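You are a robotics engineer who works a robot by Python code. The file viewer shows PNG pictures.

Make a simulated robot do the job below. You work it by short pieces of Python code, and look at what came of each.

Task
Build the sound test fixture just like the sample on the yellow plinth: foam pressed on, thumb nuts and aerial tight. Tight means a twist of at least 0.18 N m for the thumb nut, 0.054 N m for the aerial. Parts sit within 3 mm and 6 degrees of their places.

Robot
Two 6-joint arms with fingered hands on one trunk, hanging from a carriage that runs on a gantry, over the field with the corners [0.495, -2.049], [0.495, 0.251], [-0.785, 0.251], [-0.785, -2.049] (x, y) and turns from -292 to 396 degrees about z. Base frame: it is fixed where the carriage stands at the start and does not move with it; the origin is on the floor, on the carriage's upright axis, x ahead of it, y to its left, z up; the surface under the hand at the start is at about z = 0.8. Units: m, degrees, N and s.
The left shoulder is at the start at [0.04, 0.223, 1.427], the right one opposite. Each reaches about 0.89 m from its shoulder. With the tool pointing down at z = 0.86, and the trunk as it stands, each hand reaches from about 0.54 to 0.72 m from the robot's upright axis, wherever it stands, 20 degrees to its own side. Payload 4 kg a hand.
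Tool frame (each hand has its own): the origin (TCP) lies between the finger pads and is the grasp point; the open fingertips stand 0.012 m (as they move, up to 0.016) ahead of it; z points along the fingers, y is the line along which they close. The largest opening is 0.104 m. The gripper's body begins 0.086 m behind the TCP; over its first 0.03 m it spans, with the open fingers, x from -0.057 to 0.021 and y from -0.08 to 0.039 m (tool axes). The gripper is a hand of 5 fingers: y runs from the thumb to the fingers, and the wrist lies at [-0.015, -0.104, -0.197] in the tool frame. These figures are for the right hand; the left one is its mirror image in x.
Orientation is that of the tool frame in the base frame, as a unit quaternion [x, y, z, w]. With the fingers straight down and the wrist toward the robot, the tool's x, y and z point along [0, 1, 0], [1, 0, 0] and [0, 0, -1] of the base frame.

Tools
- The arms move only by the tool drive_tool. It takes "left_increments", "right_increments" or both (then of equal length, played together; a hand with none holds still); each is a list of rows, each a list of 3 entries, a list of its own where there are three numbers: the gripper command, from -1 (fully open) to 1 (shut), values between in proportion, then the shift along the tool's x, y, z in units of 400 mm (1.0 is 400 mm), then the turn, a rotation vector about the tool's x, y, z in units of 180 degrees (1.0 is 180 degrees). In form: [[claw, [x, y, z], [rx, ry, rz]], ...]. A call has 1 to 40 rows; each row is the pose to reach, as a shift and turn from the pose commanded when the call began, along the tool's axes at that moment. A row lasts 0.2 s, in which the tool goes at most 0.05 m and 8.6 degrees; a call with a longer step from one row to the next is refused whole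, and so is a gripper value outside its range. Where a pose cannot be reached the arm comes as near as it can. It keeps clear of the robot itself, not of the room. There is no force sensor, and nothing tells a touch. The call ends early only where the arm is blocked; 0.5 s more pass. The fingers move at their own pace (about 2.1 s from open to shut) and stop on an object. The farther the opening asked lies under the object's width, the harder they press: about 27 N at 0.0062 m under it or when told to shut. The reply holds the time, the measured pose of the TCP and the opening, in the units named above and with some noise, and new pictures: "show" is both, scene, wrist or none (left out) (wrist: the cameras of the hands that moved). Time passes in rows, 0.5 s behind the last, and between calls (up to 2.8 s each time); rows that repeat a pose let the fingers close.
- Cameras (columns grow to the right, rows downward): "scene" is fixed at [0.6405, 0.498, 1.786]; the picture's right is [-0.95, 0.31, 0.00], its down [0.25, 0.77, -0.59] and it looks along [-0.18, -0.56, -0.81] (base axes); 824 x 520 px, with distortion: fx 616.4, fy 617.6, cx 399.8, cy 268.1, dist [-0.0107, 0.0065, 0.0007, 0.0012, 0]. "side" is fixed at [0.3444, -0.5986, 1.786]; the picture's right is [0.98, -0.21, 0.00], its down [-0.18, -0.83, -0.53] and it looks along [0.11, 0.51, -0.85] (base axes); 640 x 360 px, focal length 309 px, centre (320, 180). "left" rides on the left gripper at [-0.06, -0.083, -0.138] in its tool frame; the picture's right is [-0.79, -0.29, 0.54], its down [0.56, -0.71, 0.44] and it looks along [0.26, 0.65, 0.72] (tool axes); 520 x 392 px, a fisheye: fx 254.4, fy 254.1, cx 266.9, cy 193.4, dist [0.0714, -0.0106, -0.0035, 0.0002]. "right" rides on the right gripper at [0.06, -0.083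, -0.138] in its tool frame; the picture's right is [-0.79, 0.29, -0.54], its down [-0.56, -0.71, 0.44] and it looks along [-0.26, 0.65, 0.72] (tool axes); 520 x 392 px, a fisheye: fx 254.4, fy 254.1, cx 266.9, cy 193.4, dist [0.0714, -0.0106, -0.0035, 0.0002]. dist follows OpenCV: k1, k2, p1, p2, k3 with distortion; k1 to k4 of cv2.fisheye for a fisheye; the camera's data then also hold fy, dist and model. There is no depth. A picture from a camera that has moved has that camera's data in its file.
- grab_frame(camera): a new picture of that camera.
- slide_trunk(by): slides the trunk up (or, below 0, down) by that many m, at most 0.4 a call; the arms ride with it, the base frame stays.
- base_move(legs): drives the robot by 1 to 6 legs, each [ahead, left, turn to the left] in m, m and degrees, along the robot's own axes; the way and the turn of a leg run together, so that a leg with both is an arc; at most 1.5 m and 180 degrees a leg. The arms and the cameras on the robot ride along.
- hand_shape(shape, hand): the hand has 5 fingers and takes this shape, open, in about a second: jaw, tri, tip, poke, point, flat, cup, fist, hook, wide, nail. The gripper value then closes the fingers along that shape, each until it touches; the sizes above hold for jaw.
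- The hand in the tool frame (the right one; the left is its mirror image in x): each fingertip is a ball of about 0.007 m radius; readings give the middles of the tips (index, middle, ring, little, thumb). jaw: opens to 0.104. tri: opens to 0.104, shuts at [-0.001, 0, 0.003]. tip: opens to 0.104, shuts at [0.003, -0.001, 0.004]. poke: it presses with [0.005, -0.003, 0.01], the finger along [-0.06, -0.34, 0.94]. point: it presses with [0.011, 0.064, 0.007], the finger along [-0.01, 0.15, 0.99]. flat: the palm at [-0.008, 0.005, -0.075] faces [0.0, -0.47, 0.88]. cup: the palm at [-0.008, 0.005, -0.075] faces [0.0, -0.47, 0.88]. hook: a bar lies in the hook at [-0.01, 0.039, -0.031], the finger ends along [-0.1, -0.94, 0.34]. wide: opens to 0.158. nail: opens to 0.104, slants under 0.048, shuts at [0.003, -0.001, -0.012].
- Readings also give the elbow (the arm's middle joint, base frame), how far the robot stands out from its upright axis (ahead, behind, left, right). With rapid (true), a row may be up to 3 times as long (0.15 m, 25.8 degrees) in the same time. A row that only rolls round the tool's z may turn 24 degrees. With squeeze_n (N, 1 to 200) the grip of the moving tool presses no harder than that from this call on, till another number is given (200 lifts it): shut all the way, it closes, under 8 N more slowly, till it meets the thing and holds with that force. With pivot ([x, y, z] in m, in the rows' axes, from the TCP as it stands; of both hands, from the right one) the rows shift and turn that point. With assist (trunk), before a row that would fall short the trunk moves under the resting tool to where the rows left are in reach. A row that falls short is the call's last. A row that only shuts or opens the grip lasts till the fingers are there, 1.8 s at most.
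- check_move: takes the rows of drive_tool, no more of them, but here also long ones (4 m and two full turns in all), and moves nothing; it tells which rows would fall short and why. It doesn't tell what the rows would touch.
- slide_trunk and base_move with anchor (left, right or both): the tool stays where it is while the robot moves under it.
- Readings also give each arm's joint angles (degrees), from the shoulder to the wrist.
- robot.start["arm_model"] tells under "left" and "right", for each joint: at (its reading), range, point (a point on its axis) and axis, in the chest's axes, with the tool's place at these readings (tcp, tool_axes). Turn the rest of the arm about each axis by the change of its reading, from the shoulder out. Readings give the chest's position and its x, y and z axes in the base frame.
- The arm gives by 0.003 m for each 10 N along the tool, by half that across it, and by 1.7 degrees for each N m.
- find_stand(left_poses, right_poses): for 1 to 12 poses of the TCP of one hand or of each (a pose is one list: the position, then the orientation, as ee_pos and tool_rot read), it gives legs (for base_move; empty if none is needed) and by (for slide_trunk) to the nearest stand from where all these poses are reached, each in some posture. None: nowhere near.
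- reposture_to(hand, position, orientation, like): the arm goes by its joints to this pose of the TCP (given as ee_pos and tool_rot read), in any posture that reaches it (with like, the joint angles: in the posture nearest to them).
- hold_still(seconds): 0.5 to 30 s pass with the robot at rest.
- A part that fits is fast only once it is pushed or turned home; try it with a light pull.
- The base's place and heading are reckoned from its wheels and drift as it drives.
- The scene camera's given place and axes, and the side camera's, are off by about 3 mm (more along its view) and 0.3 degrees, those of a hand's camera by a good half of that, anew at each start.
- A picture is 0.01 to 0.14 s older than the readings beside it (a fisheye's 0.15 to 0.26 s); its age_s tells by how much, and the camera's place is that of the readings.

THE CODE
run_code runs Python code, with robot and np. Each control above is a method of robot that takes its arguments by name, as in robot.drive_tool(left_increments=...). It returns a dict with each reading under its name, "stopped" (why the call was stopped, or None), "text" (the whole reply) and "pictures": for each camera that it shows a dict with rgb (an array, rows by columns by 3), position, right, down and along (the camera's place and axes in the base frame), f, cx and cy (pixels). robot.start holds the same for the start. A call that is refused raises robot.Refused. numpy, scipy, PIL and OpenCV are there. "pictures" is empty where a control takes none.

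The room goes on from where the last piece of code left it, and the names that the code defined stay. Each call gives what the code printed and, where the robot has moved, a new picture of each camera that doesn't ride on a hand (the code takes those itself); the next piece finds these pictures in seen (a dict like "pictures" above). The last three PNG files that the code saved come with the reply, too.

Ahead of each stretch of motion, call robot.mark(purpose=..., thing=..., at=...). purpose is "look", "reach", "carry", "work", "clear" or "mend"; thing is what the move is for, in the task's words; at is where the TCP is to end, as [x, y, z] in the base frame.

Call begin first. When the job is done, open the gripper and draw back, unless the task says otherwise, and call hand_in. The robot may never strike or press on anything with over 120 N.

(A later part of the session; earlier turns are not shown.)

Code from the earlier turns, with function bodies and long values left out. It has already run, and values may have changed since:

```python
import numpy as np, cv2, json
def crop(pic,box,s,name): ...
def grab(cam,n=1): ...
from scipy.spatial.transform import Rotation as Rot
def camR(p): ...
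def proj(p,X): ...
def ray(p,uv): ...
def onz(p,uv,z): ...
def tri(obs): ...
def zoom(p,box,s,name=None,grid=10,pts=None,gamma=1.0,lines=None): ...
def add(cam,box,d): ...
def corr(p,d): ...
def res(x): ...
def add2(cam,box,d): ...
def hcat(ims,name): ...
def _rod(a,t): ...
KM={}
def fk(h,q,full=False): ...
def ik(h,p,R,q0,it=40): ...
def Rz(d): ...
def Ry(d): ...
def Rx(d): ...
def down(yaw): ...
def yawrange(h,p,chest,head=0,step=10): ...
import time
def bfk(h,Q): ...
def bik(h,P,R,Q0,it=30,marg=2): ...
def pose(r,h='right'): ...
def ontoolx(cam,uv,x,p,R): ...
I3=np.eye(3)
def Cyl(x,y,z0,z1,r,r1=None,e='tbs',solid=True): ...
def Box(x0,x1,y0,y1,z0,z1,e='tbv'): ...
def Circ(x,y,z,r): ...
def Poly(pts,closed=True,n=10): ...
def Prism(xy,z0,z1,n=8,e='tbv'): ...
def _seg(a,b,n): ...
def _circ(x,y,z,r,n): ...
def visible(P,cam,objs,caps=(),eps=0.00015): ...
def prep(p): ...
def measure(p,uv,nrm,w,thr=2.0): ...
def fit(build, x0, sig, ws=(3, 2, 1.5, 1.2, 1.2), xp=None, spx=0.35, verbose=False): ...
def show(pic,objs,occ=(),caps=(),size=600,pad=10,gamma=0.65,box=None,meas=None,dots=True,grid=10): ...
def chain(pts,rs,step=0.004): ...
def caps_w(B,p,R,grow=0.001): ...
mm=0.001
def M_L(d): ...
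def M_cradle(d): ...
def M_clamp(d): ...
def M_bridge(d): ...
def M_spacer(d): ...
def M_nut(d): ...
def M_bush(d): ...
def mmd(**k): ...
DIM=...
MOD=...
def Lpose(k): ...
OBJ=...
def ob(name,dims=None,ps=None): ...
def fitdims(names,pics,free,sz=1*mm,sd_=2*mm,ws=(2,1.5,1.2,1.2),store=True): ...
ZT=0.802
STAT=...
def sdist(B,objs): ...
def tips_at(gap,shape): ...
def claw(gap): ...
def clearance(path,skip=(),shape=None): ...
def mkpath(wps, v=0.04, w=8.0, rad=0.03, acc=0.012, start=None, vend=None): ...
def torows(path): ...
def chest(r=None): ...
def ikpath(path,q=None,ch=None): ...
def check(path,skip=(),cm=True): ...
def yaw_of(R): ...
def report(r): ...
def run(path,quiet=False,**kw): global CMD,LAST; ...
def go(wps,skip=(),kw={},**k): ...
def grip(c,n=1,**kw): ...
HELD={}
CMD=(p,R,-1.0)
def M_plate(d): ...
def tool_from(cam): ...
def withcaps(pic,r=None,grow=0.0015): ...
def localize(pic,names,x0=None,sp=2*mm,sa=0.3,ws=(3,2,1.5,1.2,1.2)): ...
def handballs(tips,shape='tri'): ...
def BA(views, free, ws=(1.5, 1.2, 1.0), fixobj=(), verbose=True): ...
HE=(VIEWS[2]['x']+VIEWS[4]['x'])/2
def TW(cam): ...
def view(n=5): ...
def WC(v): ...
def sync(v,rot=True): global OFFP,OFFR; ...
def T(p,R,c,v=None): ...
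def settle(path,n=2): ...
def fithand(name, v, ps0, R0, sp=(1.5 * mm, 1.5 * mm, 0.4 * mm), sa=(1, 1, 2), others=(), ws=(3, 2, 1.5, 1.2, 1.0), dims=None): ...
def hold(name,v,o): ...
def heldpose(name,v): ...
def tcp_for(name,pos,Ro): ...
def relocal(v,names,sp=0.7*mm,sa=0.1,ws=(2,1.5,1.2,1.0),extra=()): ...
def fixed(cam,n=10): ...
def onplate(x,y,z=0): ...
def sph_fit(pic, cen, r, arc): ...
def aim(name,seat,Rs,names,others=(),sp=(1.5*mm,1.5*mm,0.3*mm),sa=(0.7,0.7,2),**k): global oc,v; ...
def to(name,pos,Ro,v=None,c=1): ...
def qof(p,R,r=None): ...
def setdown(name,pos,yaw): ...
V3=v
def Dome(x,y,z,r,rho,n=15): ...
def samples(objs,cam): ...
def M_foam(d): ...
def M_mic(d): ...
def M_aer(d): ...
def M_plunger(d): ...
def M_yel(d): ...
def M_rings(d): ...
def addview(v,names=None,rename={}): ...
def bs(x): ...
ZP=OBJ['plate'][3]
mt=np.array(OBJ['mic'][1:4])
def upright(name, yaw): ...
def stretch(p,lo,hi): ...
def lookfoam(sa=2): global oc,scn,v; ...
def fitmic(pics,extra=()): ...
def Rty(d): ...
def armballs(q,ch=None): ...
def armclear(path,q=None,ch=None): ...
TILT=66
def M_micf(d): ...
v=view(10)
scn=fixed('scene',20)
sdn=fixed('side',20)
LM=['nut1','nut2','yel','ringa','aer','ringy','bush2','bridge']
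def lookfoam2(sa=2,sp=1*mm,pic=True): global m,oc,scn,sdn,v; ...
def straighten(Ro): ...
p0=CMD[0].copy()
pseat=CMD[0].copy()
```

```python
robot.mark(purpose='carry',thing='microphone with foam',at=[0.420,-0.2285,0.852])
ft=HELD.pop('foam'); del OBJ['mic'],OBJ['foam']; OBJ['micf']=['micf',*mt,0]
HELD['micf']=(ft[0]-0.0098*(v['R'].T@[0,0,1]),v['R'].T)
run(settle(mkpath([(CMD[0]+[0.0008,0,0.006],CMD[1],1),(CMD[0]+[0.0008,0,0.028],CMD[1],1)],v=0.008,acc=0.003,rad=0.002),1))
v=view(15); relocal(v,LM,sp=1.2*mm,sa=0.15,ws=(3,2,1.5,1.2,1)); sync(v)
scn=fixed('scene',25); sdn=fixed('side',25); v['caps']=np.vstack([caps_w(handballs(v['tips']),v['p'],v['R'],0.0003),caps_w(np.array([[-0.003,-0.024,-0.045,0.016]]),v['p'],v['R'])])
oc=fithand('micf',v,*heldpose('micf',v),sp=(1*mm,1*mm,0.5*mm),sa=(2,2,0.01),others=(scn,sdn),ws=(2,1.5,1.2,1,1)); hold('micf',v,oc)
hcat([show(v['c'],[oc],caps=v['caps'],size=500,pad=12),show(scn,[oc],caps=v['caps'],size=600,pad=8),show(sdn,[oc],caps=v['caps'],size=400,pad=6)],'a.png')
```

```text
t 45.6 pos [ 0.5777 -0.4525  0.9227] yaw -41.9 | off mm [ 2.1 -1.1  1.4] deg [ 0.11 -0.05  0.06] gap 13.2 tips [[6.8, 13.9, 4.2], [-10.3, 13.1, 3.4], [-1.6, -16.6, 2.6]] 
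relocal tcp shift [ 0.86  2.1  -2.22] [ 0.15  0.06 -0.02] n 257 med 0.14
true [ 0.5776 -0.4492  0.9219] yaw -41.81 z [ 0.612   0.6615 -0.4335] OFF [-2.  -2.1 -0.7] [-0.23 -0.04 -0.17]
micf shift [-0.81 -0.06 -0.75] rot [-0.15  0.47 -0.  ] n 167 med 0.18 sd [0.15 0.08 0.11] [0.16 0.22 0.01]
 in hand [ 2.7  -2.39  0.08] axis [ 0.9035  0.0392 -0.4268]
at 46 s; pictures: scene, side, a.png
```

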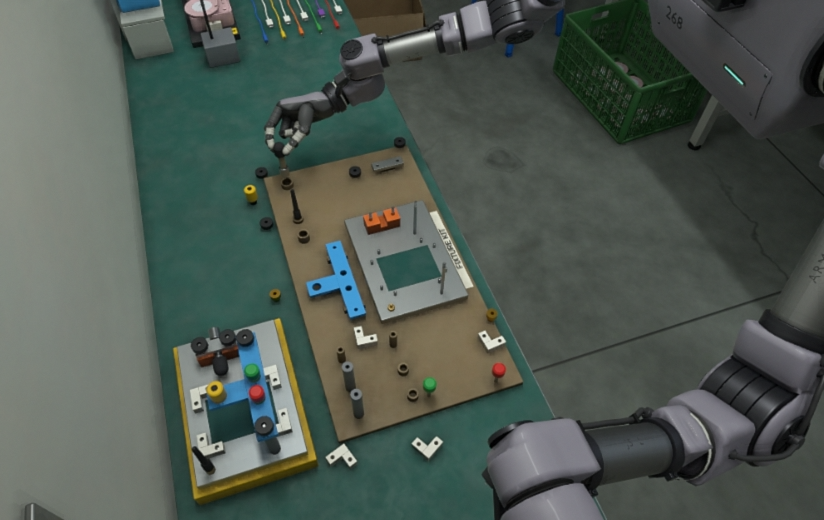

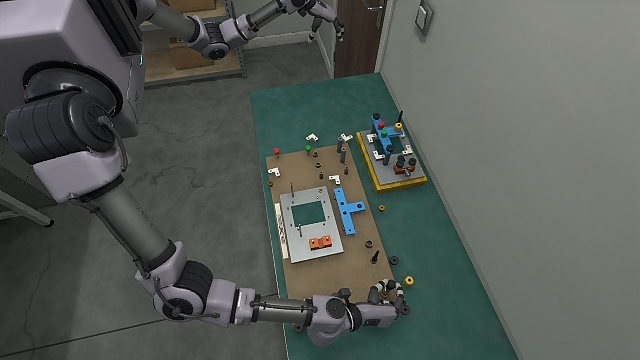

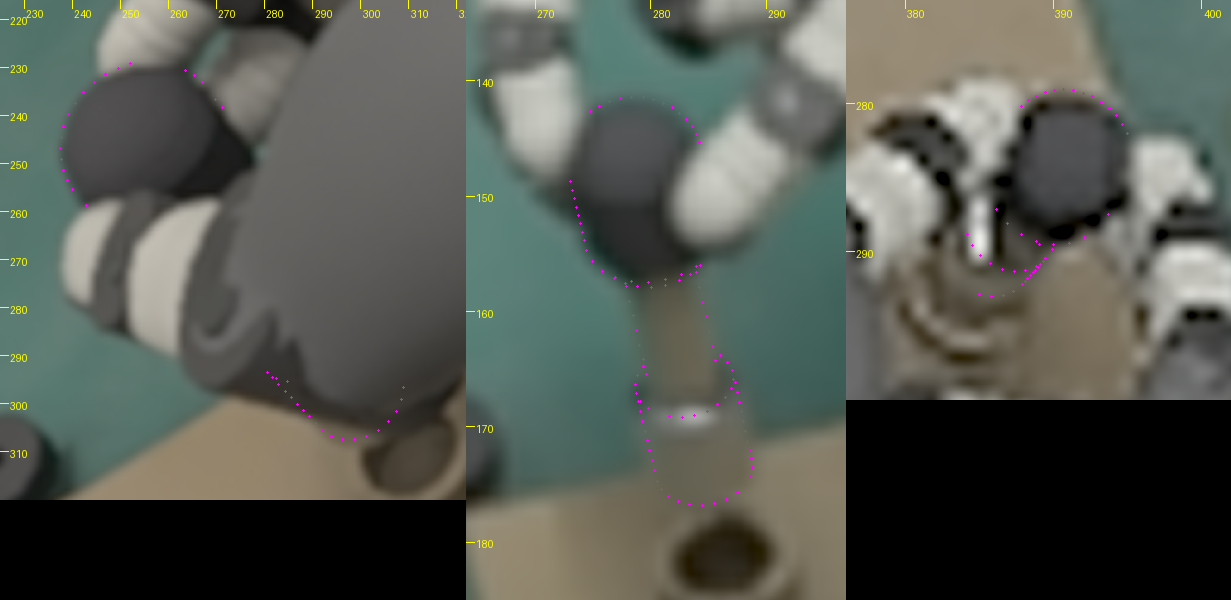

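```python
_hb2=handballs
def handballs(tips,shape='tri'):
    f=np.clip((tips[0][1]-0.007)/0.051,0,1)
    return np.vstack([_hb2(tips),[[-0.004,-0.029-0.018*f,-0.045,0.0115]]])
scn['caps']=v['caps']; sdn['caps']=v['caps']
fitdims(['cradle'],[scn,sdn,V3['c']|{'caps':V3['caps']}],[],sz=0.3*mm)
def micR():
    Rh=HELD['micf'][1]; Ro=down(0)@Rty(TILT-90)@Rh; a=np.cross(Ro[:,2],Rz(OBJ['cradle'][4])@[0,1.,0]); s=np.linalg.norm(a)
    return Rot.from_rotvec(a/s*np.arcsin(s)).as_matrix()@Ro
cr=np.array(OBJ['cradle'][1:4]); seat=np.r_[cr[:2],ZP+0.019]+Rz(OBJ['cradle'][4])@[0,0.0362,0]; Rs=micR(); print(seat,Rs[:,2])
OFFP=np.array([0,-1.5,-1.0])*mm; OFFR=I3
hv=to('micf',seat+[0,0,0.022],Rs); print(hv[0],yaw_of(hv[1]))
mid=(np.array([0.47,-0.33,0.955]),Rot.from_rotvec(0.55*Rot.from_matrix(hv[1]@CMD[1].T).as_rotvec()).as_matrix()@CMD[1],1)
path=settle(mkpath([mid,(hv[0]+[0.004,-0.004,0.05],hv[1],1),hv+(0.02,)],w=7,rad=0.05),2); check(path); print(armclear(path)[0])
def heldclear(name,path,skip=()):
    t,Rh=HELD[name]; pr=MOD[OBJ[name][0]](DIM[OBJ[name][0]]); P=samples([(pr,I3,np.zeros(3))],np.array([1.,1,1]))[0]@Rh.T+t
    B=np.vstack([np.c_[P@R.T+p,np.zeros(len(P))] for p,R,_ in path]); out={k:sdist(B,[ob(k)]).min() for k in OBJ if k not in HELD and k not in skip}; out['stat']=sdist(B,STAT).min()
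    return {k:round(float(v)*1e3,1) for k,v in sorted(out.items(),key=lambda a:a[1])[:3]}
print(heldclear('micf',path))
```

```text
cradle n 299 med 0.13 {}
   cradle [ 0.4203 -0.2632  0.8569 -0.1857]
[ 0.4204 -0.227   0.8497] [ 0.0032  1.     -0.    ]
[ 0.4229 -0.2308  0.8719] 2.058958753589311
rows 21 clear {'cradle': np.float64(10.0), 'plate': np.float64(12.5), 'stat': np.float64(44.4)} {'err': np.float64(0.0), 'marg': [56.0, 2.0, 33.0, 63.0, 57.0, 134.0], 'step': 19.0, 'qend': [-10.0, -19.0, 92.0, -45.0, -45.0, 1.0]}
 check_move: right hand would fall short: row 14, 15, 16, 17, 18, 19, 20, 21 (row 14: the arm would meet the robot's body; short by 0.011 m and 4.0 degrees; the last pose is in reach with the trunk moved by -0.05 m; with assist the robot looks for a place from which the rows are in reach) | right fingertips at the
57
{'cradle': 5.0, 'plate': 13.4, 'ringm': 24.2}
at 46 s; pictures: scene, side
```

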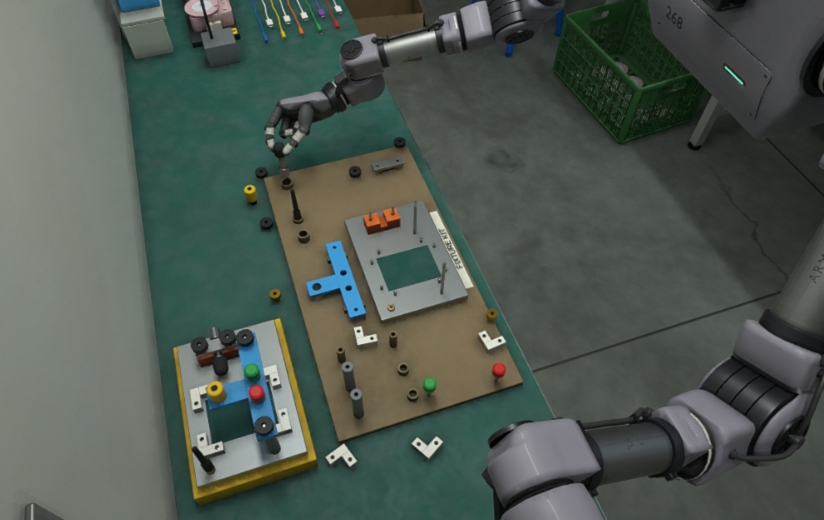

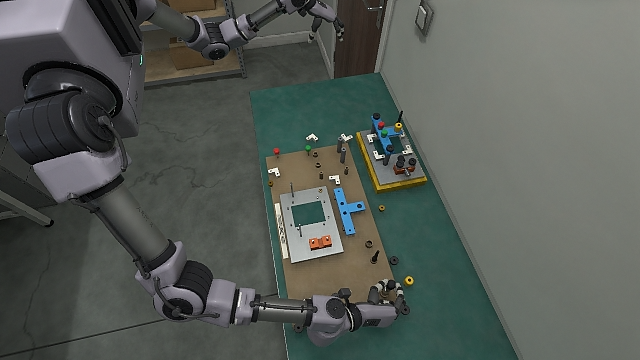

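```python
def cm(path):
    t=robot.check_move(right_increments=torows(path[:40]))['text']; return t.split('\n')[0][:260]
for roll in(0,10,20,30,-10):
    Rr=Ry(roll)@Rs; hv=to('micf',seat+[0,0,0.022],Rr); st=to('micf',seat,Rr)
    mid=(np.array([0.48,-0.33,0.945]),Rot.from_rotvec(0.55*Rot.from_matrix(hv[1]@CMD[1].T).as_rotvec()).as_matrix()@CMD[1],1)
    path=mkpath([mid,(hv[0]+[0.004,-0.01,0.035],hv[1],1),hv+(0.02,),st],w=7,rad=0.05)
    print(roll,len(path),cm(path),ikpath(path),clearance(path),heldclear('micf',path,('cradle',)))
```

```text
0 20 right hand would fall short: row 15, 16, 17, 18, 19, 20 (row 15: the arm would meet the robot's body; short by 0.017 m and 6.0 degrees; the last pose is in reach with the trunk moved by -0.05 m; with assist the robot looks for a place from which the rows are i {'err': np.float64(0.0), 'marg': [56.0, 4.0, 36.0, 62.0, 59.0, 136.0], 'step': 18.0, 'qend': [-10.0, -17.0, 88.0, -47.0, -42.0, 6.0]} {'cradle': np.float64(-0.1), 'plate': np.float64(5.7), 'stat': np.float64(22.4)} {'plate': 6.4, 'stat': 23.1, 'ringm': 23.9}
10 20 right hand would fall short: row 15, 16, 17, 18, 19, 20 (row 15: the arm would meet the robot's body; short by 0.012 m and 5.0 degrees; another posture of the arm reaches the last pose; with assist the robot looks for a place from which the rows are in reach) {'err': np.float64(0.0), 'marg': [60.0, 4.0, 37.0, 62.0, 48.0, 138.0], 'step': 17.0, 'qend': [-5.0, -17.0, 86.0, -41.0, -54.0, -2.0]} {'cradle': np.float64(-0.1), 'plate': np.float64(3.0), 'stat': np.float64(19.7)} {'plate': 6.5, 'stat': 23.2, 'ringm': 23.9}
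20 21 right hand would fall short: row 16, 17, 18, 19, 20, 21 (row 16: the arm would meet the robot's body; short by 0.01 m and 4.0 degrees; another posture of the arm reaches the last pose; with assist the robot looks for a place from which the rows are in reach) {'err': np.float64(0.0), 'marg': [63.0, 5.0, 38.0, 62.0, 38.0, 140.0], 'step': 16.0, 'qend': [1.0, -17.0, 82.0, -38.0, -66.0, -6.0]} {'cradle': np.float64(-0.1), 'plate': np.float64(0.6), 'stat': np.float64(17.3)} {'plate': 6.4, 'stat': 23.1, 'ringm': 23.8}
30 22 right hand would fall short: row 17, 18, 19, 20, 21, 22 (row 17: the arm would meet the robot's body; short by 0.008 m and 3.0 degrees; another posture of the arm reaches the last pose; with assist the robot looks for a place from which the rows are in reach) {'err': np.float64(0.0), 'marg': [65.0, 7.0, 41.0, 62.0, 29.0, 141.0], 'step': 15.0, 'qend': [8.0, -15.0, 76.0, -35.0, -76.0, -9.0]} {'plate': np.float64(-1.5), 'cradle': np.float64(-0.1), 'stat': np.float64(15.2)} {'plate': 6.4, 'stat': 23.1, 'ringm': 23.8}
-10 19 right hand would fall short: row 14, 15, 16, 17, 18, 19 (row 14: the arm would meet the robot's body; short by 0.014 m and 5.0 degrees; the last pose is in reach with the trunk moved by 0.05 m; with assist the robot looks for a place from which the rows are in {'err': np.float64(0.0), 'marg': [51.0, 5.0, 37.0, 62.0, 71.0, 133.0], 'step': 20.0, 'qend': [-14.0, -15.0, 86.0, -60.0, -29.0, 24.0]} {'cradle': np.float64(-0.1), 'plate': np.float64(5.9), 'stat': np.float64(23.8)} {'plate': 6.4, 'stat': 23.1, 'ringm': 23.9}
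at 46 s; pictures: scene, side
```

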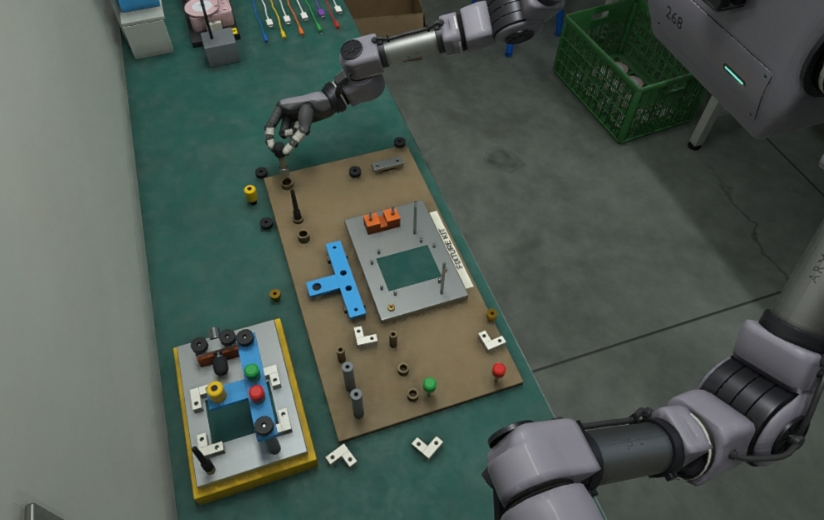

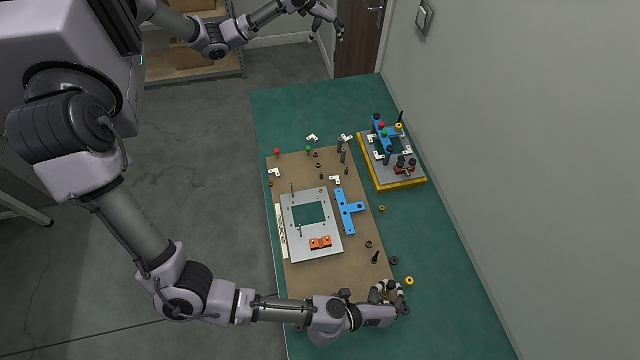

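```python
c_,A_=chest()
def qpose(q):
    p,R=fk('right',np.array(q,float)); return (c_+A_@p,A_@R,1)
for j1,j3 in((-30,110),(-10,90),(10,80),(30,60),(45,40)):
    out=[]
    for j2 in(-6,-10,-13,-16,-20):
        t=cm([qpose([0,5,90,0,-60,0]),qpose([j1,j2,j3,0,-60,0])]); out.append('ok' if t.startswith('every') else 'X')
    print(j1,j3,out)
# far wall and door
print(onz(sdn,(380,72),ZT),onz(sdn,(250,90),ZT),onz(sdn,(345,78),0), onz(sdn,(530,359),ZT),onz(scn,(120,30),ZT))
```

```text
-30 110 ['ok', 'ok', 'X', 'X', 'X']
-10 90 ['ok', 'ok', 'X', 'X', 'X']
10 80 ['ok', 'ok', 'X', 'X', 'X']
30 60 ['ok', 'ok', 'ok', 'X', 'X']
45 40 ['ok', 'ok', 'ok', 'ok', 'X']
[0.8851 0.5151 0.802 ] [0.2703 0.5242 0.802 ] [ 1.0126  1.4152 -0.    ] [ 0.9168 -0.6996  0.802 ] [ 0.8849 -1.1743  0.802 ]
at 46 s; pictures: scene, side
```

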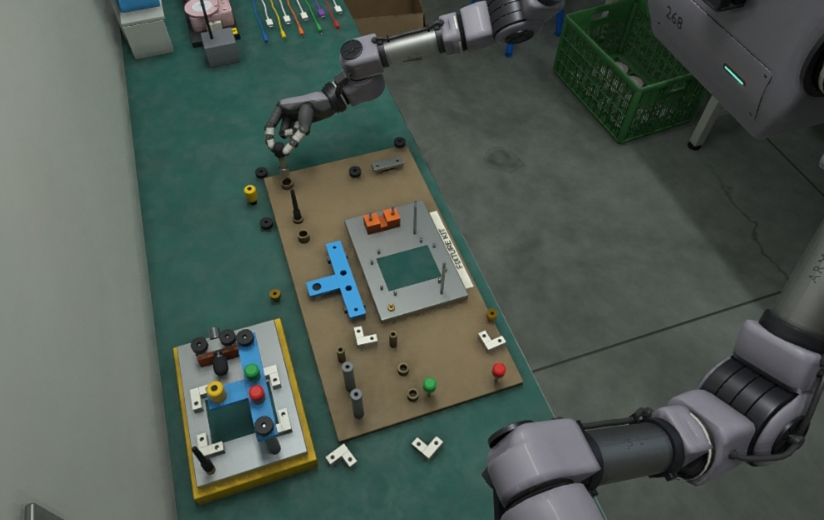

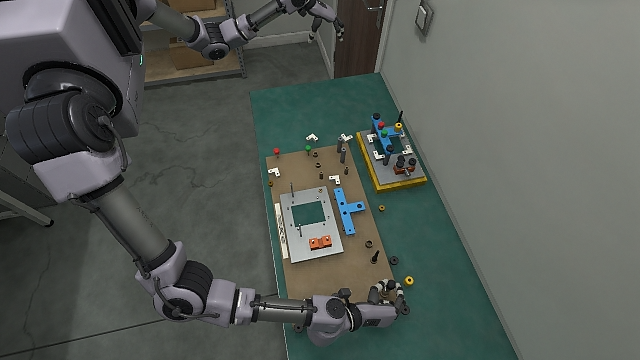

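```python
KM['right']['rng'][1,0]=-11
t0=time.time()
xs=np.arange(-0.1,0.76,0.04); ys=np.arange(0.04,-0.89,-0.04); zs=np.arange(-0.76,-0.35,0.05); yaws=np.arange(-180,181,15)
G=np.array(np.meshgrid(xs,ys,zs,indexing='ij')).reshape(3,-1).T
OKT=np.zeros((len(G),len(yaws)),bool); QT=np.zeros((len(G),len(yaws),6))
for iy,yw in enumerate(yaws):
    Q0=np.tile([25,25,92,25,-80,np.clip(-yw*0.5,-100,100)],(len(G),1))
    Q,E=bik('right',G,np.tile(down(yw),(len(G),1,1)),Q0,30); OKT[:,iy]=(E<2e-4)&(Q[:,2]>14)&(Q[:,4]<-12); QT[:,iy]=Q
OKT=OKT.reshape(len(xs),len(ys),len(zs),len(yaws)); print(time.time()-t0)
from scipy.interpolate import RegularGridInterpolator as RGI
FI=RGI((xs,ys[::-1],zs,yaws),OKT[:,::-1].astype(float),bounds_error=False,fill_value=0)
def okyaw(st,p,yw):
    bx,by,hd,dz=st; pl=Rz(-hd)@(np.array(p)-[bx,by,1.4274+dz]); yw=(np.array(yw,float)-hd+180)%360-180
    return FI(np.c_[np.tile(pl,(len(yw),1)),yw])>0.9
ANY=np.arange(-180,180,15)
def P_(k,z): return [OBJ[k][1],OBJ[k][2],z]
TASK=dict(clamp=([0.356,-0.4275,0.83],[0]),clampP=([0.42,-0.263,0.87],[0]),micP=([0.42,-0.14,0.85],[0]),nut1=(P_('nut1',.82),ANY),nut2=(P_('nut2',.82),ANY),nut3=(P_('nut3',.83),ANY),nut4=(P_('nut4',.83),ANY),yel=(P_('yel',.84),ANY),aer=(P_('aer',.85),ANY),
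 bush1=(P_('bush1',.835),ANY),bush2=(P_('bush2',.825),ANY),green=(P_('green',.86),ANY),red=(P_('red',.86),ANY),sp1=(P_('sp1',.88),ANY),sp2=(P_('sp2',.88),ANY),
 L1=([0.535,-0.043,.83],[-6]),L2=([0.305,0.052,.83],[97]),L3=([0.634,0.154,.82],[109]),L4=([0.473,0.186,.82],[120]),B=([0.34,-0.18,.845],[180]),C=([0.34,-0.116,.845],[0]),A=([0.467,-0.18,.845],[0]),D=([0.447,-0.098,.845],[90]),
 br=([0.5255,-0.16,.835],[0]),brP=([0.365,-0.146,.94],[0]),spP=([0.365,-0.073,.99],ANY),spM=([0.365,-0.223,.99],ANY),scN=([0.397,-0.263,.88],ANY),scF=([0.443,-0.263,.88],ANY),scP=([0.365,-0.073,.93],ANY),scM=([0.365,-0.223,.93],ANY),scA=([0.464,-0.071,.87],ANY),yelP=([0.42,-0.145,.94],ANY),plP=([0.365,-0.12,.97],ANY))
res=[]
for bx in np.arange(-0.1,0.26,0.05):
  for by in np.arange(-0.1,0.251,0.05):
    for hd in range(0,76,15):
        cov={}
        for k,(p,yw) in TASK.items():
            cov[k]=[int(okyaw((bx,by,hd,dz),p,yw).sum()) for dz in(-0.1,0,0.1)]
        miss=[k for k in cov if max(cov[k])==0]; m0=[[k for k in cov if cov[k][i]==0] for i in range(3)]
        res.append((len(miss),round(bx,2),round(by,2),hd,miss,[len(a) for a in m0],[max(cov[k]) for k in('scN','scP','scM','scA')],cov))
res.sort(key=lambda a:(a[0],min(a[5])))
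for r_ in res[:14]: print(r_[:7])
```

```text
72.33236289024353
(1, np.float64(0.0), np.float64(0.1), 30, ['clamp'], [17, 9, 9], [18, 14, 16, 22])
(2, np.float64(-0.05), np.float64(-0.05), 45, ['clamp', 'L3'], [15, 4, 7], [18, 11, 16, 21])
(2, np.float64(-0.1), np.float64(-0.1), 45, ['clamp', 'L3'], [11, 5, 10], [22, 11, 19, 19])
(2, np.float64(-0.1), np.float64(-0.05), 45, ['clamp', 'L3'], [13, 5, 8], [17, 18, 16, 18])
(2, np.float64(-0.1), np.float64(0.0), 45, ['clamp', 'L3'], [15, 6, 8], [17, 18, 16, 18])
(2, np.float64(0.0), np.float64(-0.05), 45, ['clamp', 'L2'], [17, 7, 6], [19, 9, 15, 22])
(2, np.float64(0.0), np.float64(0.0), 45, ['clamp', 'nut4'], [19, 6, 7], [16, 11, 13, 22])
(2, np.float64(-0.05), np.float64(0.05), 30, ['clamp', 'L3'], [11, 7, 8], [20, 11, 19, 18])
(2, np.float64(0.0), np.float64(0.05), 45, ['clamp', 'nut4'], [21, 9, 7], [15, 16, 11, 22])
(2, np.float64(0.05), np.float64(0.1), 30, ['clamp', 'clampP'], [22, 9, 7], [16, 11, 13, 22])
(2, np.float64(0.0), np.float64(0.15), 30, ['clamp', 'clampP'], [19, 9, 12], [16, 19, 15, 22])
(3, np.float64(0.0), np.float64(0.05), 30, ['clamp', 'red', 'L3'], [15, 5, 8], [19, 10, 16, 22])
(3, np.float64(-0.05), np.float64(0.0), 45, ['clamp', 'nut1', 'L3'], [20, 6, 7], [18, 16, 16, 20])
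(3, np.float64(0.05), np.float64(0.0), 45, ['clamp', 'nut4', 'L2'], [22, 11, 6], [16, 9, 10, 23])
at 46 s; pictures: none, as the robot has not moved
```

```python
def chs(st): return (np.array([st[0],st[1],1.4274+st[3]]),Rz(st[2]))
def yr(st,p,step=10,y0=None):
    c,A=chs(st); pl=A.T@(np.array(p)-c); best=None
    for y in([0,-30,30,-60,60,90] if y0 is None else [y0-st[2]]):
        q,e=ik('right',pl,down(y),[15,20,90,20,-60,0],60)
        if e<1e-3: best=(y,q); break
    if best is None: return None
    out=[]
    for sg in(-1,1):
        y,q=best
        while abs(y)<260:
            q2,e=ik('right',pl,down(y+sg*step),q)
            if e>1e-3 or np.abs(q2-q).max()>40 or q2[2]<14: break
            y+=sg*step; q=q2
        out.append(y+st[2])
    return out
hv=to('micf',seat+[0,0,0.04],Rs)
for st in[(0,0.06,0,0),(0.02,0.07,0,0),(0.04,0.07,0,0),(0.03,0.09,0,0),(0,0.04,8,0),(0.02,0.08,0,0.04)]:
    print(st,ikpath([hv,to('micf',seat,Rs)],q=np.array([0,0,90,-30,-45,0.]),ch=chs(st)))
    print('   ',{k:yr(st,TASK[k][0]) for k in('nut1','nut2','clamp','scN','scF')})
```

```text
(0, 0.06, 0, 0) {'err': np.float64(0.0), 'marg': [56.0, 1.0, 45.0, 128.0, 65.0, 169.0], 'step': 9.0, 'qend': [-10.0, -8.0, 90.0, -36.0, -44.0, 3.0]}
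    {'nut1': None, 'nut2': None, 'clamp': [-180, 150], 'scN': [-140, 120], 'scF': [-150, 130]}
(0.02, 0.07, 0, 0) {'err': np.float64(0.0), 'marg': [52.0, 2.0, 42.0, 130.0, 65.0, 168.0], 'step': 9.0, 'qend': [-13.0, -7.0, 93.0, -34.0, -43.0, 3.0]}
    {'nut1': None, 'nut2': [-30, -10], 'clamp': [-180, 150], 'scN': [-130, 120], 'scF': [-140, 120]}
(0.04, 0.07, 0, 0) {'err': np.float64(0.0), 'marg': [49.0, 2.0, 39.0, 129.0, 66.0, 168.0], 'step': 9.0, 'qend': [-16.0, -7.0, 96.0, -35.0, -42.0, 3.0]}
    {'nut1': None, 'nut2': [-50, 10], 'clamp': [-180, 150], 'scN': [-130, 120], 'scF': [-140, 120]}
(0.03, 0.09, 0, 0) {'err': np.float64(0.0), 'marg': [51.0, 6.0, 40.0, 133.0, 65.0, 169.0], 'step': 9.0, 'qend': [-15.0, -4.0, 95.0, -31.0, -43.0, 3.0]}
    {'nut1': None, 'nut2': [-40, -10], 'clamp': [-180, 150], 'scN': [-130, 120], 'scF': [-140, 120]}
(0, 0.04, 8, 0) {'err': np.float64(0.0), 'marg': [50.0, 5.0, 41.0, 126.0, 62.0, 159.0], 'step': 9.0, 'qend': [-15.0, -5.0, 94.0, -38.0, -46.0, 13.0]}
    {'nut1': None, 'nut2': [-52, 8], 'clamp': [-172, 158], 'scN': [-122, 128], 'scF': [-132, 128]}
(0.02, 0.08, 0, 0.04) {'err': np.float64(0.0), 'marg': [53.0, 5.0, 50.0, 127.0, 72.0, 162.0], 'step': 10.0, 'qend': [-12.0, -4.0, 84.0, -37.0, -37.0, 10.0]}
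    {'nut1': None, 'nut2': None, 'clamp': [-180, 90], 'scN': [-160, 140], 'scF': [-170, 160]}
at 46 s; pictures: none, as the robot has not moved
```

```python
for st in[(0.08,0.08,0,0),(0.10,0.085,0,0),(0.12,0.085,0,0),(0.10,0.06,4,0),(0.12,0.09,0,0.02)]:
    print(st,ikpath([hv,to('micf',seat,Rs)],q=np.array([0,0,90,-30,-45,0.]),ch=chs(st)))
    print('   ',{k:yr(st,TASK[k][0]) for k in('nut1','nut2','clamp','scN','scF','yel','aer','scA')})
print(robot.find_stand(right_poses=[[ *hv[0], *Rot.from_matrix(hv[1]).as_quat()],[0.622,-0.505,0.814,*Rot.from_matrix(down(-35)).as_quat()]])['text'])
```

```text
(0.08, 0.08, 0, 0) {'err': np.float64(0.0), 'marg': [42.0, 3.0, 34.0, 130.0, 68.0, 169.0], 'step': 9.0, 'qend': [-23.0, -6.0, 101.0, -34.0, -41.0, 3.0]}
    {'nut1': [-40, -30], 'nut2': [-80, 30], 'clamp': [-180, 160], 'scN': [-130, 120], 'scF': [-130, 120], 'yel': [-70, 0], 'aer': [-130, 80], 'scA': [40, 120]}
(0.1, 0.085, 0, 0) {'err': np.float64(0.0), 'marg': [39.0, 4.0, 32.0, 130.0, 69.0, 168.0], 'step': 9.0, 'qend': [-26.0, -5.0, 103.0, -34.0, -40.0, 4.0]}
    {'nut1': [-60, -10], 'nut2': [-90, 40], 'clamp': [-180, 160], 'scN': [-130, 130], 'scF': [-130, 120], 'yel': [-80, 10], 'aer': [-140, 80], 'scA': [40, 120]}
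(0.12, 0.085, 0, 0) {'err': np.float64(0.0), 'marg': [36.0, 4.0, 31.0, 130.0, 71.0, 167.0], 'step': 9.0, 'qend': [-29.0, -6.0, 104.0, -34.0, -38.0, 5.0]}
    {'nut1': [-80, 0], 'nut2': [-100, 50], 'clamp': [-170, 160], 'scN': [-130, 130], 'scF': [-130, 120], 'yel': [-90, 20], 'aer': [-160, 100], 'scA': [40, 120]}
(0.1, 0.06, 4, 0) {'err': np.float64(0.0), 'marg': [36.0, 2.0, 32.0, 125.0, 70.0, 161.0], 'step': 9.0, 'qend': [-29.0, -7.0, 103.0, -39.0, -40.0, 11.0]}
    {'nut1': [-86, 4], 'nut2': [-106, 54], 'clamp': [-166, 164], 'scN': [-126, 134], 'scF': [-126, 124], 'yel': [-96, 24], 'aer': [-156, 104], 'scA': [44, 124]}
(0.12, 0.09, 0, 0.02) {'err': np.float64(0.0), 'marg': [36.0, 6.0, 35.0, 128.0, 74.0, 162.0], 'step': 9.0, 'qend': [-28.0, -4.0, 100.0, -36.0, -35.0, 10.0]}
    {'nut1': [-60, -20], 'nut2': [-90, 40], 'clamp': [-180, 150], 'scN': [-140, 130], 'scF': [-140, 130], 'yel': [-80, 10], 'aer': [-150, 80], 'scA': [40, 120]}
legs: [[0.075, 0.0, 0.0], [0.0, 0.0, 15.0]]
by: -0.1
at 46 s; pictures: scene, side
```

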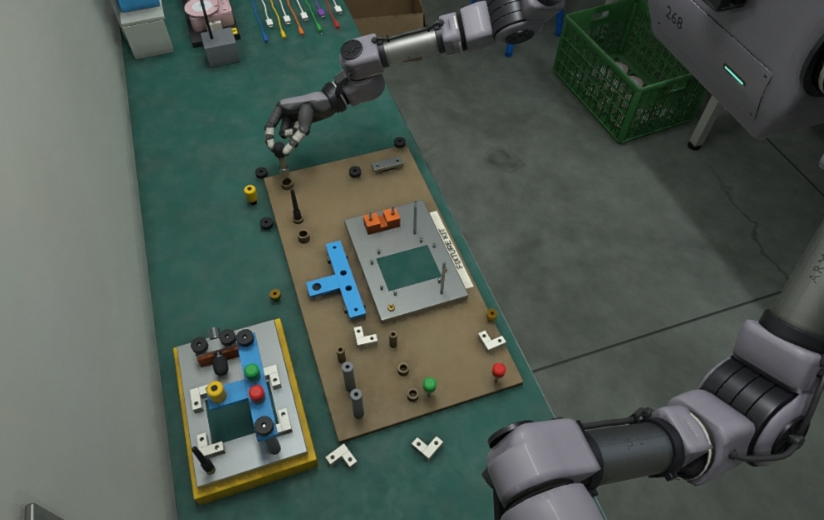

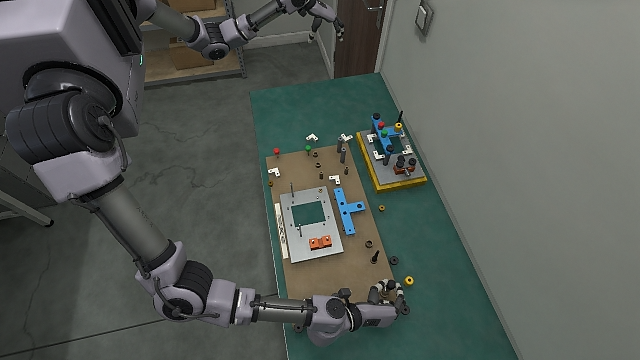

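```python
r=robot.base_move(legs=[[0.115,0.095,0]],anchor='right'); LAST=r
print({k:r[k] for k in('stopped','time_s','robot x, y, heading','chest position','chest axes','right_ee_pos','right_tool_rot','right_joint angles','right_finger_gap')})
WOFF=[I3,np.zeros(3)]
def view(n=5):
    v=grab('right',n); A,b=WOFF
    v['position']=A@v['position']+b
    for k in('right','down','along'): v[k]=A@v[k]
    withcaps(v); v['c']=corr(v,HE); v['p'],v['R']=TW(v['c']); v['cmd']=CMD; v['p0'],v['R0']=v['p'],v['R']; return v
v=view(10); print(v['p'])
relocal(v,LM+['ringm'],sp=3*mm,sa=0.4,ws=(6,4,3,2,1.5,1.2,1)); print(v['p'],np.degrees(Rot.from_matrix(v['R']@v['R0'].T).as_rotvec()),CMD[0],np.degrees(Rot.from_matrix(pose(r)[1]@CMD[1].T).as_rotvec()))
```

```text
{'stopped': None, 'time_s': 49.4, 'robot x, y, heading': [0.1183, 0.0925, 0.3], 'chest position': [0.1153, 0.0947, 1.4272], 'chest axes': [[1.0, 0.0, 0.0], [0.0, 1.0, 0.0001], [0.0, -0.0001, 1.0]], 'right_ee_pos': [0.5771, -0.454, 0.922], 'right_tool_rot': [0.769, 0.354, 0.492, -0.202], 'right_joint angles': [-4.0, 48.3, 0.0, 55.3, 150.2, -33.7, -36.4], 'right_finger_gap': 0.0132}
[ 0.5778 -0.4537  0.9237]
relocal tcp shift [ 0.25  3.11 -1.24] [-0.01  0.15 -0.01] n 294 med 0.16
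[ 0.578  -0.4506  0.9225] [ 0.0647 -0.0939  0.0951] [ 0.5756 -0.4514  0.9213] [ 0.1067 -0.0505  0.0596]
at 49 s; pictures: scene, side
```

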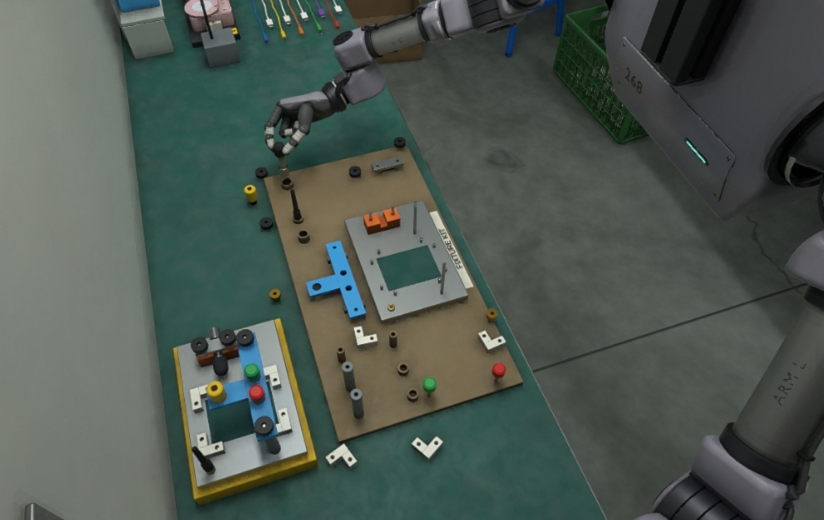

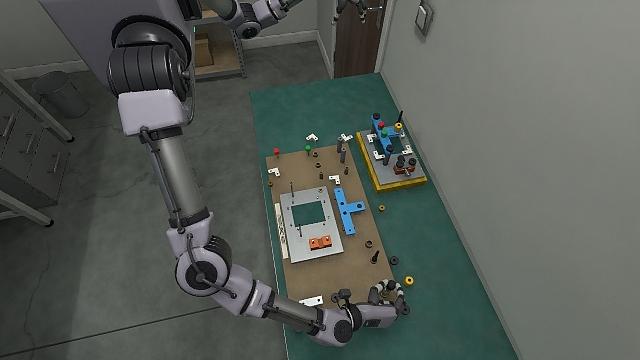

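```python
OFFP=np.array([-0.5,-1.5,-1.0])*mm; OFFR=I3
hv=to('micf',seat+[0,0,0.021],Rs)
mid=(np.array([0.49,-0.335,0.945]),Rot.from_rotvec(0.55*Rot.from_matrix(hv[1]@CMD[1].T).as_rotvec()).as_matrix()@CMD[1],1)
path=settle(mkpath([mid,(hv[0]+[0.003,-0.004,0.04],hv[1],1),hv+(0.02,)],w=7,rad=0.05),2)
t=cm(path); print(len(path),t,ikpath(path),clearance(path),heldclear('micf',path),armclear(path)[0])
assert t.startswith('every')
run(path)
v=view(12); relocal(v,['plate','bridge','nut4','clamp','bush2','L1'],sp=1.5*mm,sa=0.15,ws=(4,3,2,1.5,1.2,1)); sync(v)
scn=fixed('scene',25); sdn=fixed('side',25); v['caps']=caps_w(handballs(v['tips']),v['p'],v['R'],0.0005)
oc=fithand('micf',v,*heldpose('micf',v),sp=(0.7*mm,0.7*mm,0.7*mm),sa=(2,0.01,1),others=(scn,sdn),ws=(2,1.5,1.2,1,1)); hold('micf',v,oc); print((oc[2]-seat)*1e3,oc[1][:,2])
hcat([show(v['c'],[oc,ob('cradle')],caps=v['caps'],size=500,pad=12),show(scn,[oc,ob('cradle')],caps=v['caps'],size=500,pad=8),show(sdn,[oc,ob('cradle')],caps=v['caps'],size=450,pad=6)],'a.png')
```

```text
21 every row is in reach {'err': np.float64(0.0), 'marg': [32.0, 7.0, 25.0, 14.0, 64.0, 113.0], 'step': 56.0, 'qend': [-29.0, -4.0, 109.0, -31.0, -42.0, 2.0]} {'cradle': np.float64(9.1), 'plate': np.float64(12.2), 'stat': np.float64(43.4)} {'cradle': 4.2, 'plate': 13.7, 'ringm': 23.9} 56
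t 54.0 pos [ 0.4261 -0.2326  0.8718] yaw 2.0 | off mm [ 3.7 -1.8  0.9] deg [ 0.04 -0.15 -0.04] gap 12.7 tips [[6.7, 12.5, 3.6], [-10.3, 13.1, 3.4], [-1.6, -16.6, 2.6]] 
relocal tcp shift [0.95 0.48 1.5 ] [-0.01 -0.04  0.16] n 590 med 0.16
true [ 0.4253 -0.2309  0.8729] yaw 2.11 z [ 0.017  -0.4273 -0.9039] OFF [-2.9  0.1 -1.9] [ 0.03  0.1  -0.05]
micf shift [ 0.63 -2.09 -0.33] rot [ 2.26 -0.    1.2 ] n 159 med 0.33 sd [0.19 0.15 0.21] [0.38 0.01 0.21]
 in hand [ 0.93 -1.84  1.28] axis [ 0.8865  0.0183 -0.4624]
[ 3.0584 -3.729  21.6082] [-0.0186  0.9991  0.0389]
at 54 s; pictures: scene, side, a.png
```

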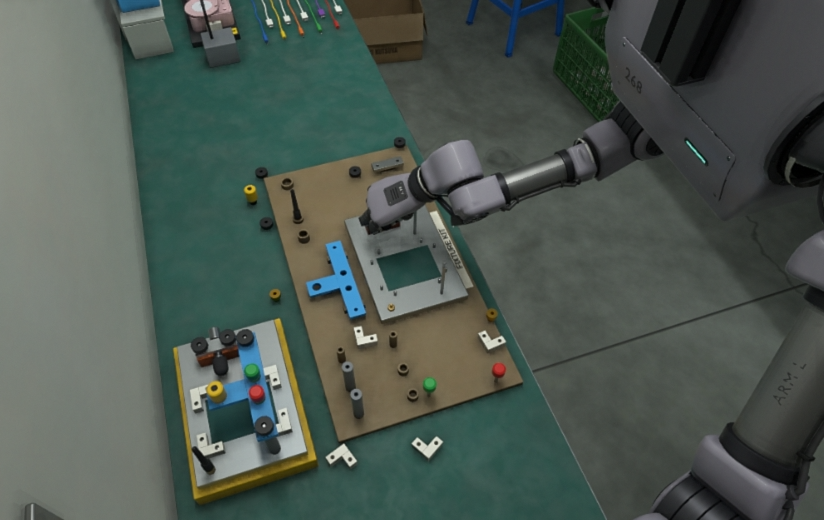

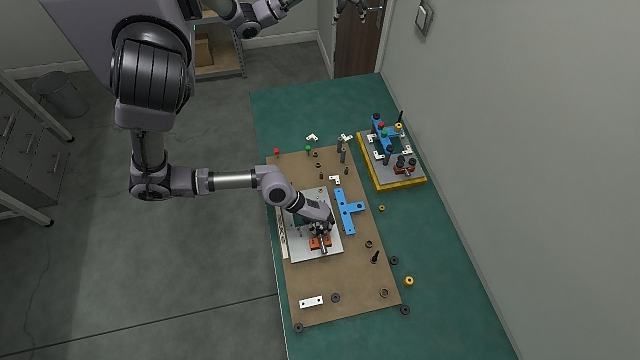

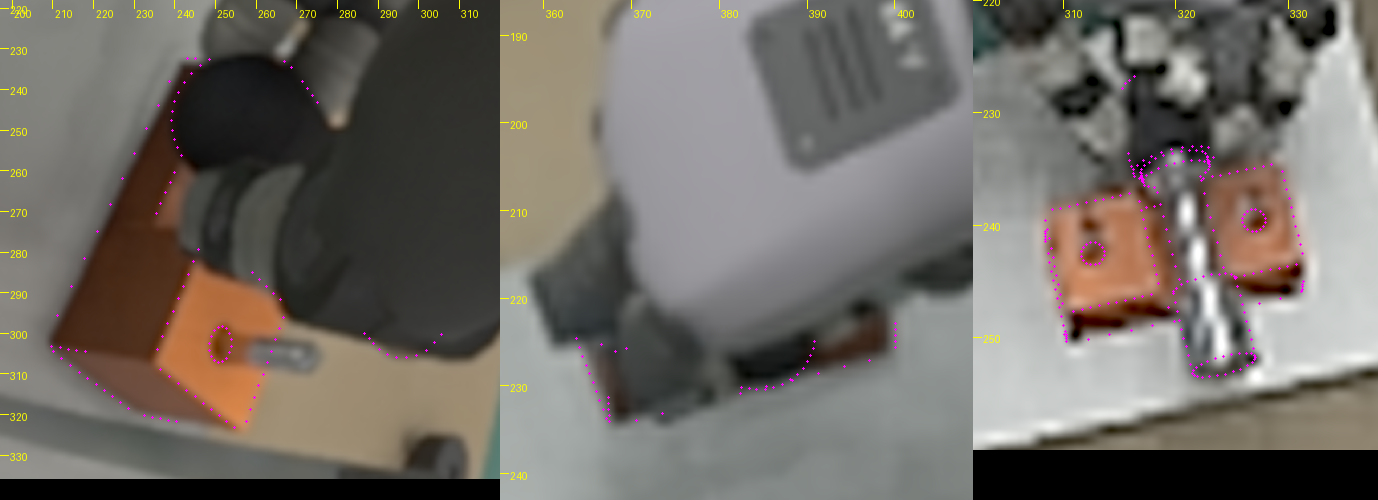

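```python
def fitmicf(sa=(1.5,0.01,1)):
    global oc
    pr=M_micf({}); p0,R0=heldpose('micf',v); occ=[ob('cradle'),ob('plate')]
    def mk(x,a=slice(None)): return (pr[a],Rot.from_rotvec(np.radians(x[3:])).as_matrix()@R0,p0+x[:3])
    x,inf=fit(lambda x:[(v['c'],[mk(x,slice(0,2))],occ,v['caps']),(sdn,[mk(x,slice(2,None))],occ+[mk(x,slice(0,1))],v['caps'])],np.zeros(6),[1*mm]*3+list(sa),(2,1.5,1.2,1,1))
    oc=mk(x); print('shift',(x[:3]*1e3).round(2),x[3:].round(2),inf['n'],round(inf['med'],2),(inf['sd'][:3]*1e3).round(2),inf['sd'][3:].round(2)); hold('micf',v,oc)
    print('top',((oc[2]-seat)*1e3).round(1),'axis',oc[1][:,2],'waist ends rel. cradle',[((oc[2]-s*oc[1][:,2]-cr)*1e3).round(1) for s in(0.0198,0.0525)])
sdn=fixed('side',60); fitmicf()
hcat([show(v['c'],[oc],caps=v['caps'],size=500,box=(225,220,295,290)),show(sdn,[oc,ob('cradle')],caps=v['caps'],size=700,box=(305,226,335,258),gamma=0.9)],'a.png')
```

```text
shift [ 0.7  -0.54 -0.79] [-0.91  0.   -0.35] 120 0.33 [0.29 0.26 0.31] [0.93 0.01 0.38]
 in hand [ 0.76 -1.16  2.24] axis [ 0.8936  0.0244 -0.4482]
top [ 3.8 -4.3 20.8] axis [-0.0125  0.9997  0.023 ] waist ends rel. cradle [array([ 4.1, 12.1, 13.2]), array([  4.5, -20.5,  12.4])]
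at 54 s; pictures: a.png
```

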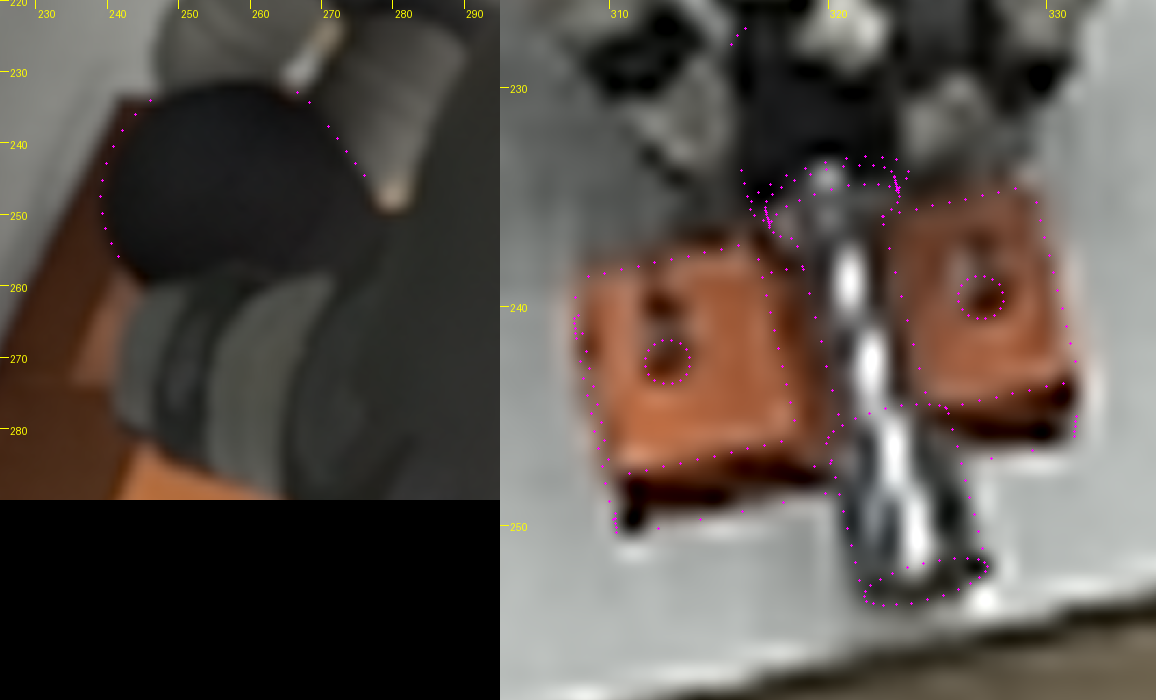

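```python
def alignz(Ro,d):
    a=np.cross(Ro[:,2],d); s=np.linalg.norm(a); return Rot.from_rotvec(a/max(s,1e-12)*np.arcsin(s)).as_matrix()@Ro
ydir=Rz(OBJ['cradle'][4])@[0,1.,0]
Rs=alignz(oc[1],ydir)
run(settle(mkpath([to('micf',seat+[0,-0.0002,0.0155],Rs)],v=0.003),2))
def lookmic():
    global v,sdn
    v=view(12); relocal(v,['plate','bridge','nut4','clamp','bush2','L1'],sp=1.5*mm,sa=0.15,ws=(4,3,2,1.5,1.2,1)); sync(v)
    sdn=fixed('side',50); v['caps']=caps_w(handballs(v['tips']),v['p'],v['R'],0.0005); fitmicf((1,0.01,1))
    hcat([show(v['c'],[oc,ob('cradle')],caps=v['caps'],size=500,box=(200,210,310,330)),show(sdn,[oc,ob('cradle')],caps=v['caps'],size=600,box=(305,226,335,258),gamma=0.9)],'a.png')
lookmic()
```

```text
t 55.3 pos [ 0.4202 -0.228   0.865 ] yaw 1.1 | off mm [ 1.5 -1.3 -0.6] deg [ 0.28 -0.14 -0.06] gap 12.7 tips [[6.7, 12.5, 3.6], [-10.3, 13.1, 3.4], [-1.6, -16.6, 2.6]] 
relocal tcp shift [1.08 0.51 0.47] [ 0.02 -0.05  0.06] n 567 med 0.17
true [ 0.4204 -0.227   0.8665] yaw 1.11 z [ 0.0106 -0.4439 -0.896 ] OFF [-1.7  0.3 -0.9] [-0.24  0.19  0.05]
shift [-0.7   0.74  0.03] [-0.09  0.   -3.36] 128 0.2 [0.23 0.21 0.24] [0.69 0.01 0.33]
 in hand [ 1.42 -1.84  1.88] axis [ 0.8915  0.083  -0.4453]
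top [-1.9  0.4 14.5] axis [0.0636 0.998  0.0033] waist ends rel. cradle [array([-3.1, 16.8,  7.2]), array([ -5.2, -15.8,   7.1])]
at 56 s; pictures: scene, side, a.png
```

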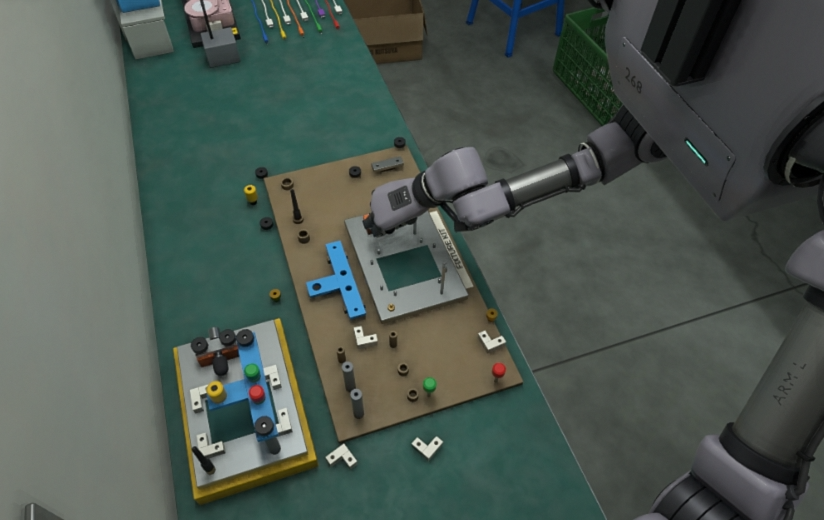

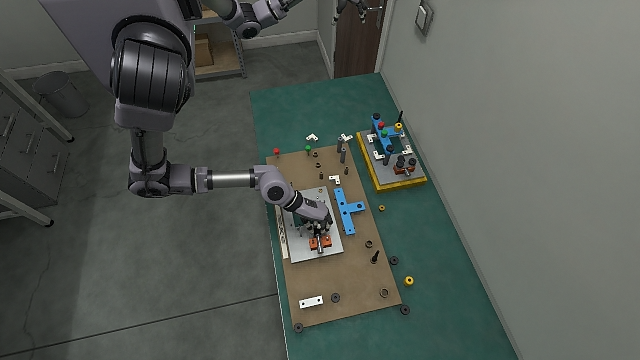

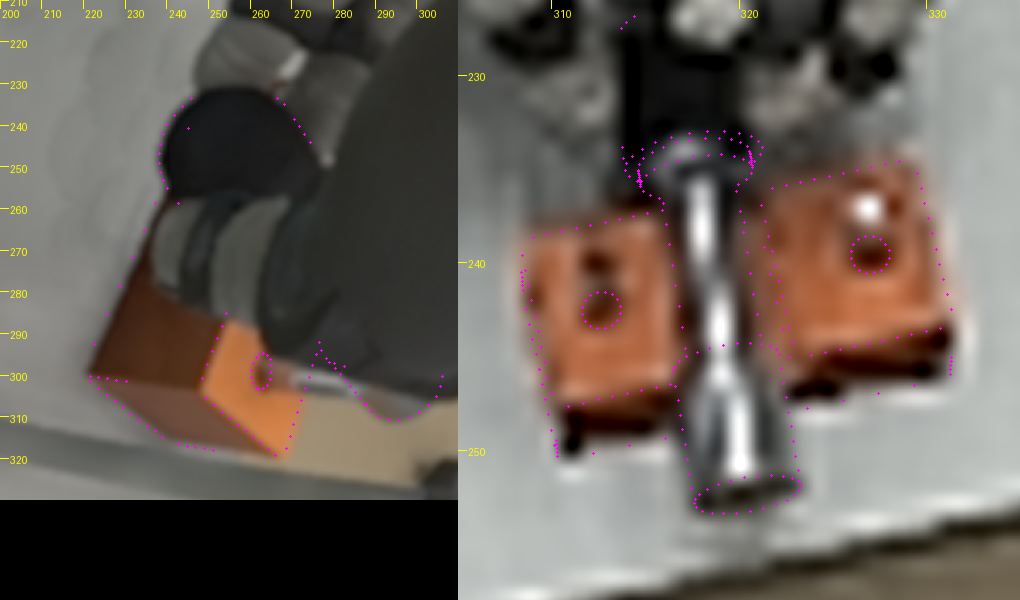

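```python
a=np.array([0.8935,0.055,-0.4455]); a/=np.linalg.norm(a)
HELD['micf']=(np.array([1.4,-1.7,1.8])*mm,alignz(HELD['micf'][1],a))
Rs=alignz(heldpose('micf',v)[1],ydir)
run(settle(mkpath([to('micf',seat+[0,0,0.0135],Rs,0.002),to('micf',seat+[0,0,0.007],Rs,0.002)],v=0.003,rad=0.001),1))
lookmic()
```

```text
t 56.9 pos [ 0.4231 -0.2272  0.8587] yaw 3.4 | off mm [ 2.6 -0.2  0.7] deg [ 0.17 -0.2   0.35] gap 12.8 tips [[6.7, 12.5, 3.6], [-9.9, 12.9, 4.1], [1.0, -17.6, 3.5]] 
relocal tcp shift [ 1.2  -0.05  1.02] [-0.06  0.06  0.1 ] n 540 med 0.16
true [ 0.4233 -0.2276  0.8609] yaw 3.23 z [ 0.0258 -0.4479 -0.8937] OFF [-2.8  0.5 -2.9] [-0.09  0.11 -0.22]
shift [-0.67  0.75  0.14] [-0.89 -0.   -1.72] 133 0.23 [0.22 0.21 0.24] [0.68 0.01 0.33]
 in hand [ 2.04 -2.33  1.33] axis [ 0.8985  0.0849 -0.4307]
top [0.4 0.5 9.2] axis [ 0.0286  0.9994 -0.0181] waist ends rel. cradle [array([-0. , 16.9,  2.3]), array([ -0.9, -15.8,   2.9])]
at 57 s; pictures: scene, side, a.png
```

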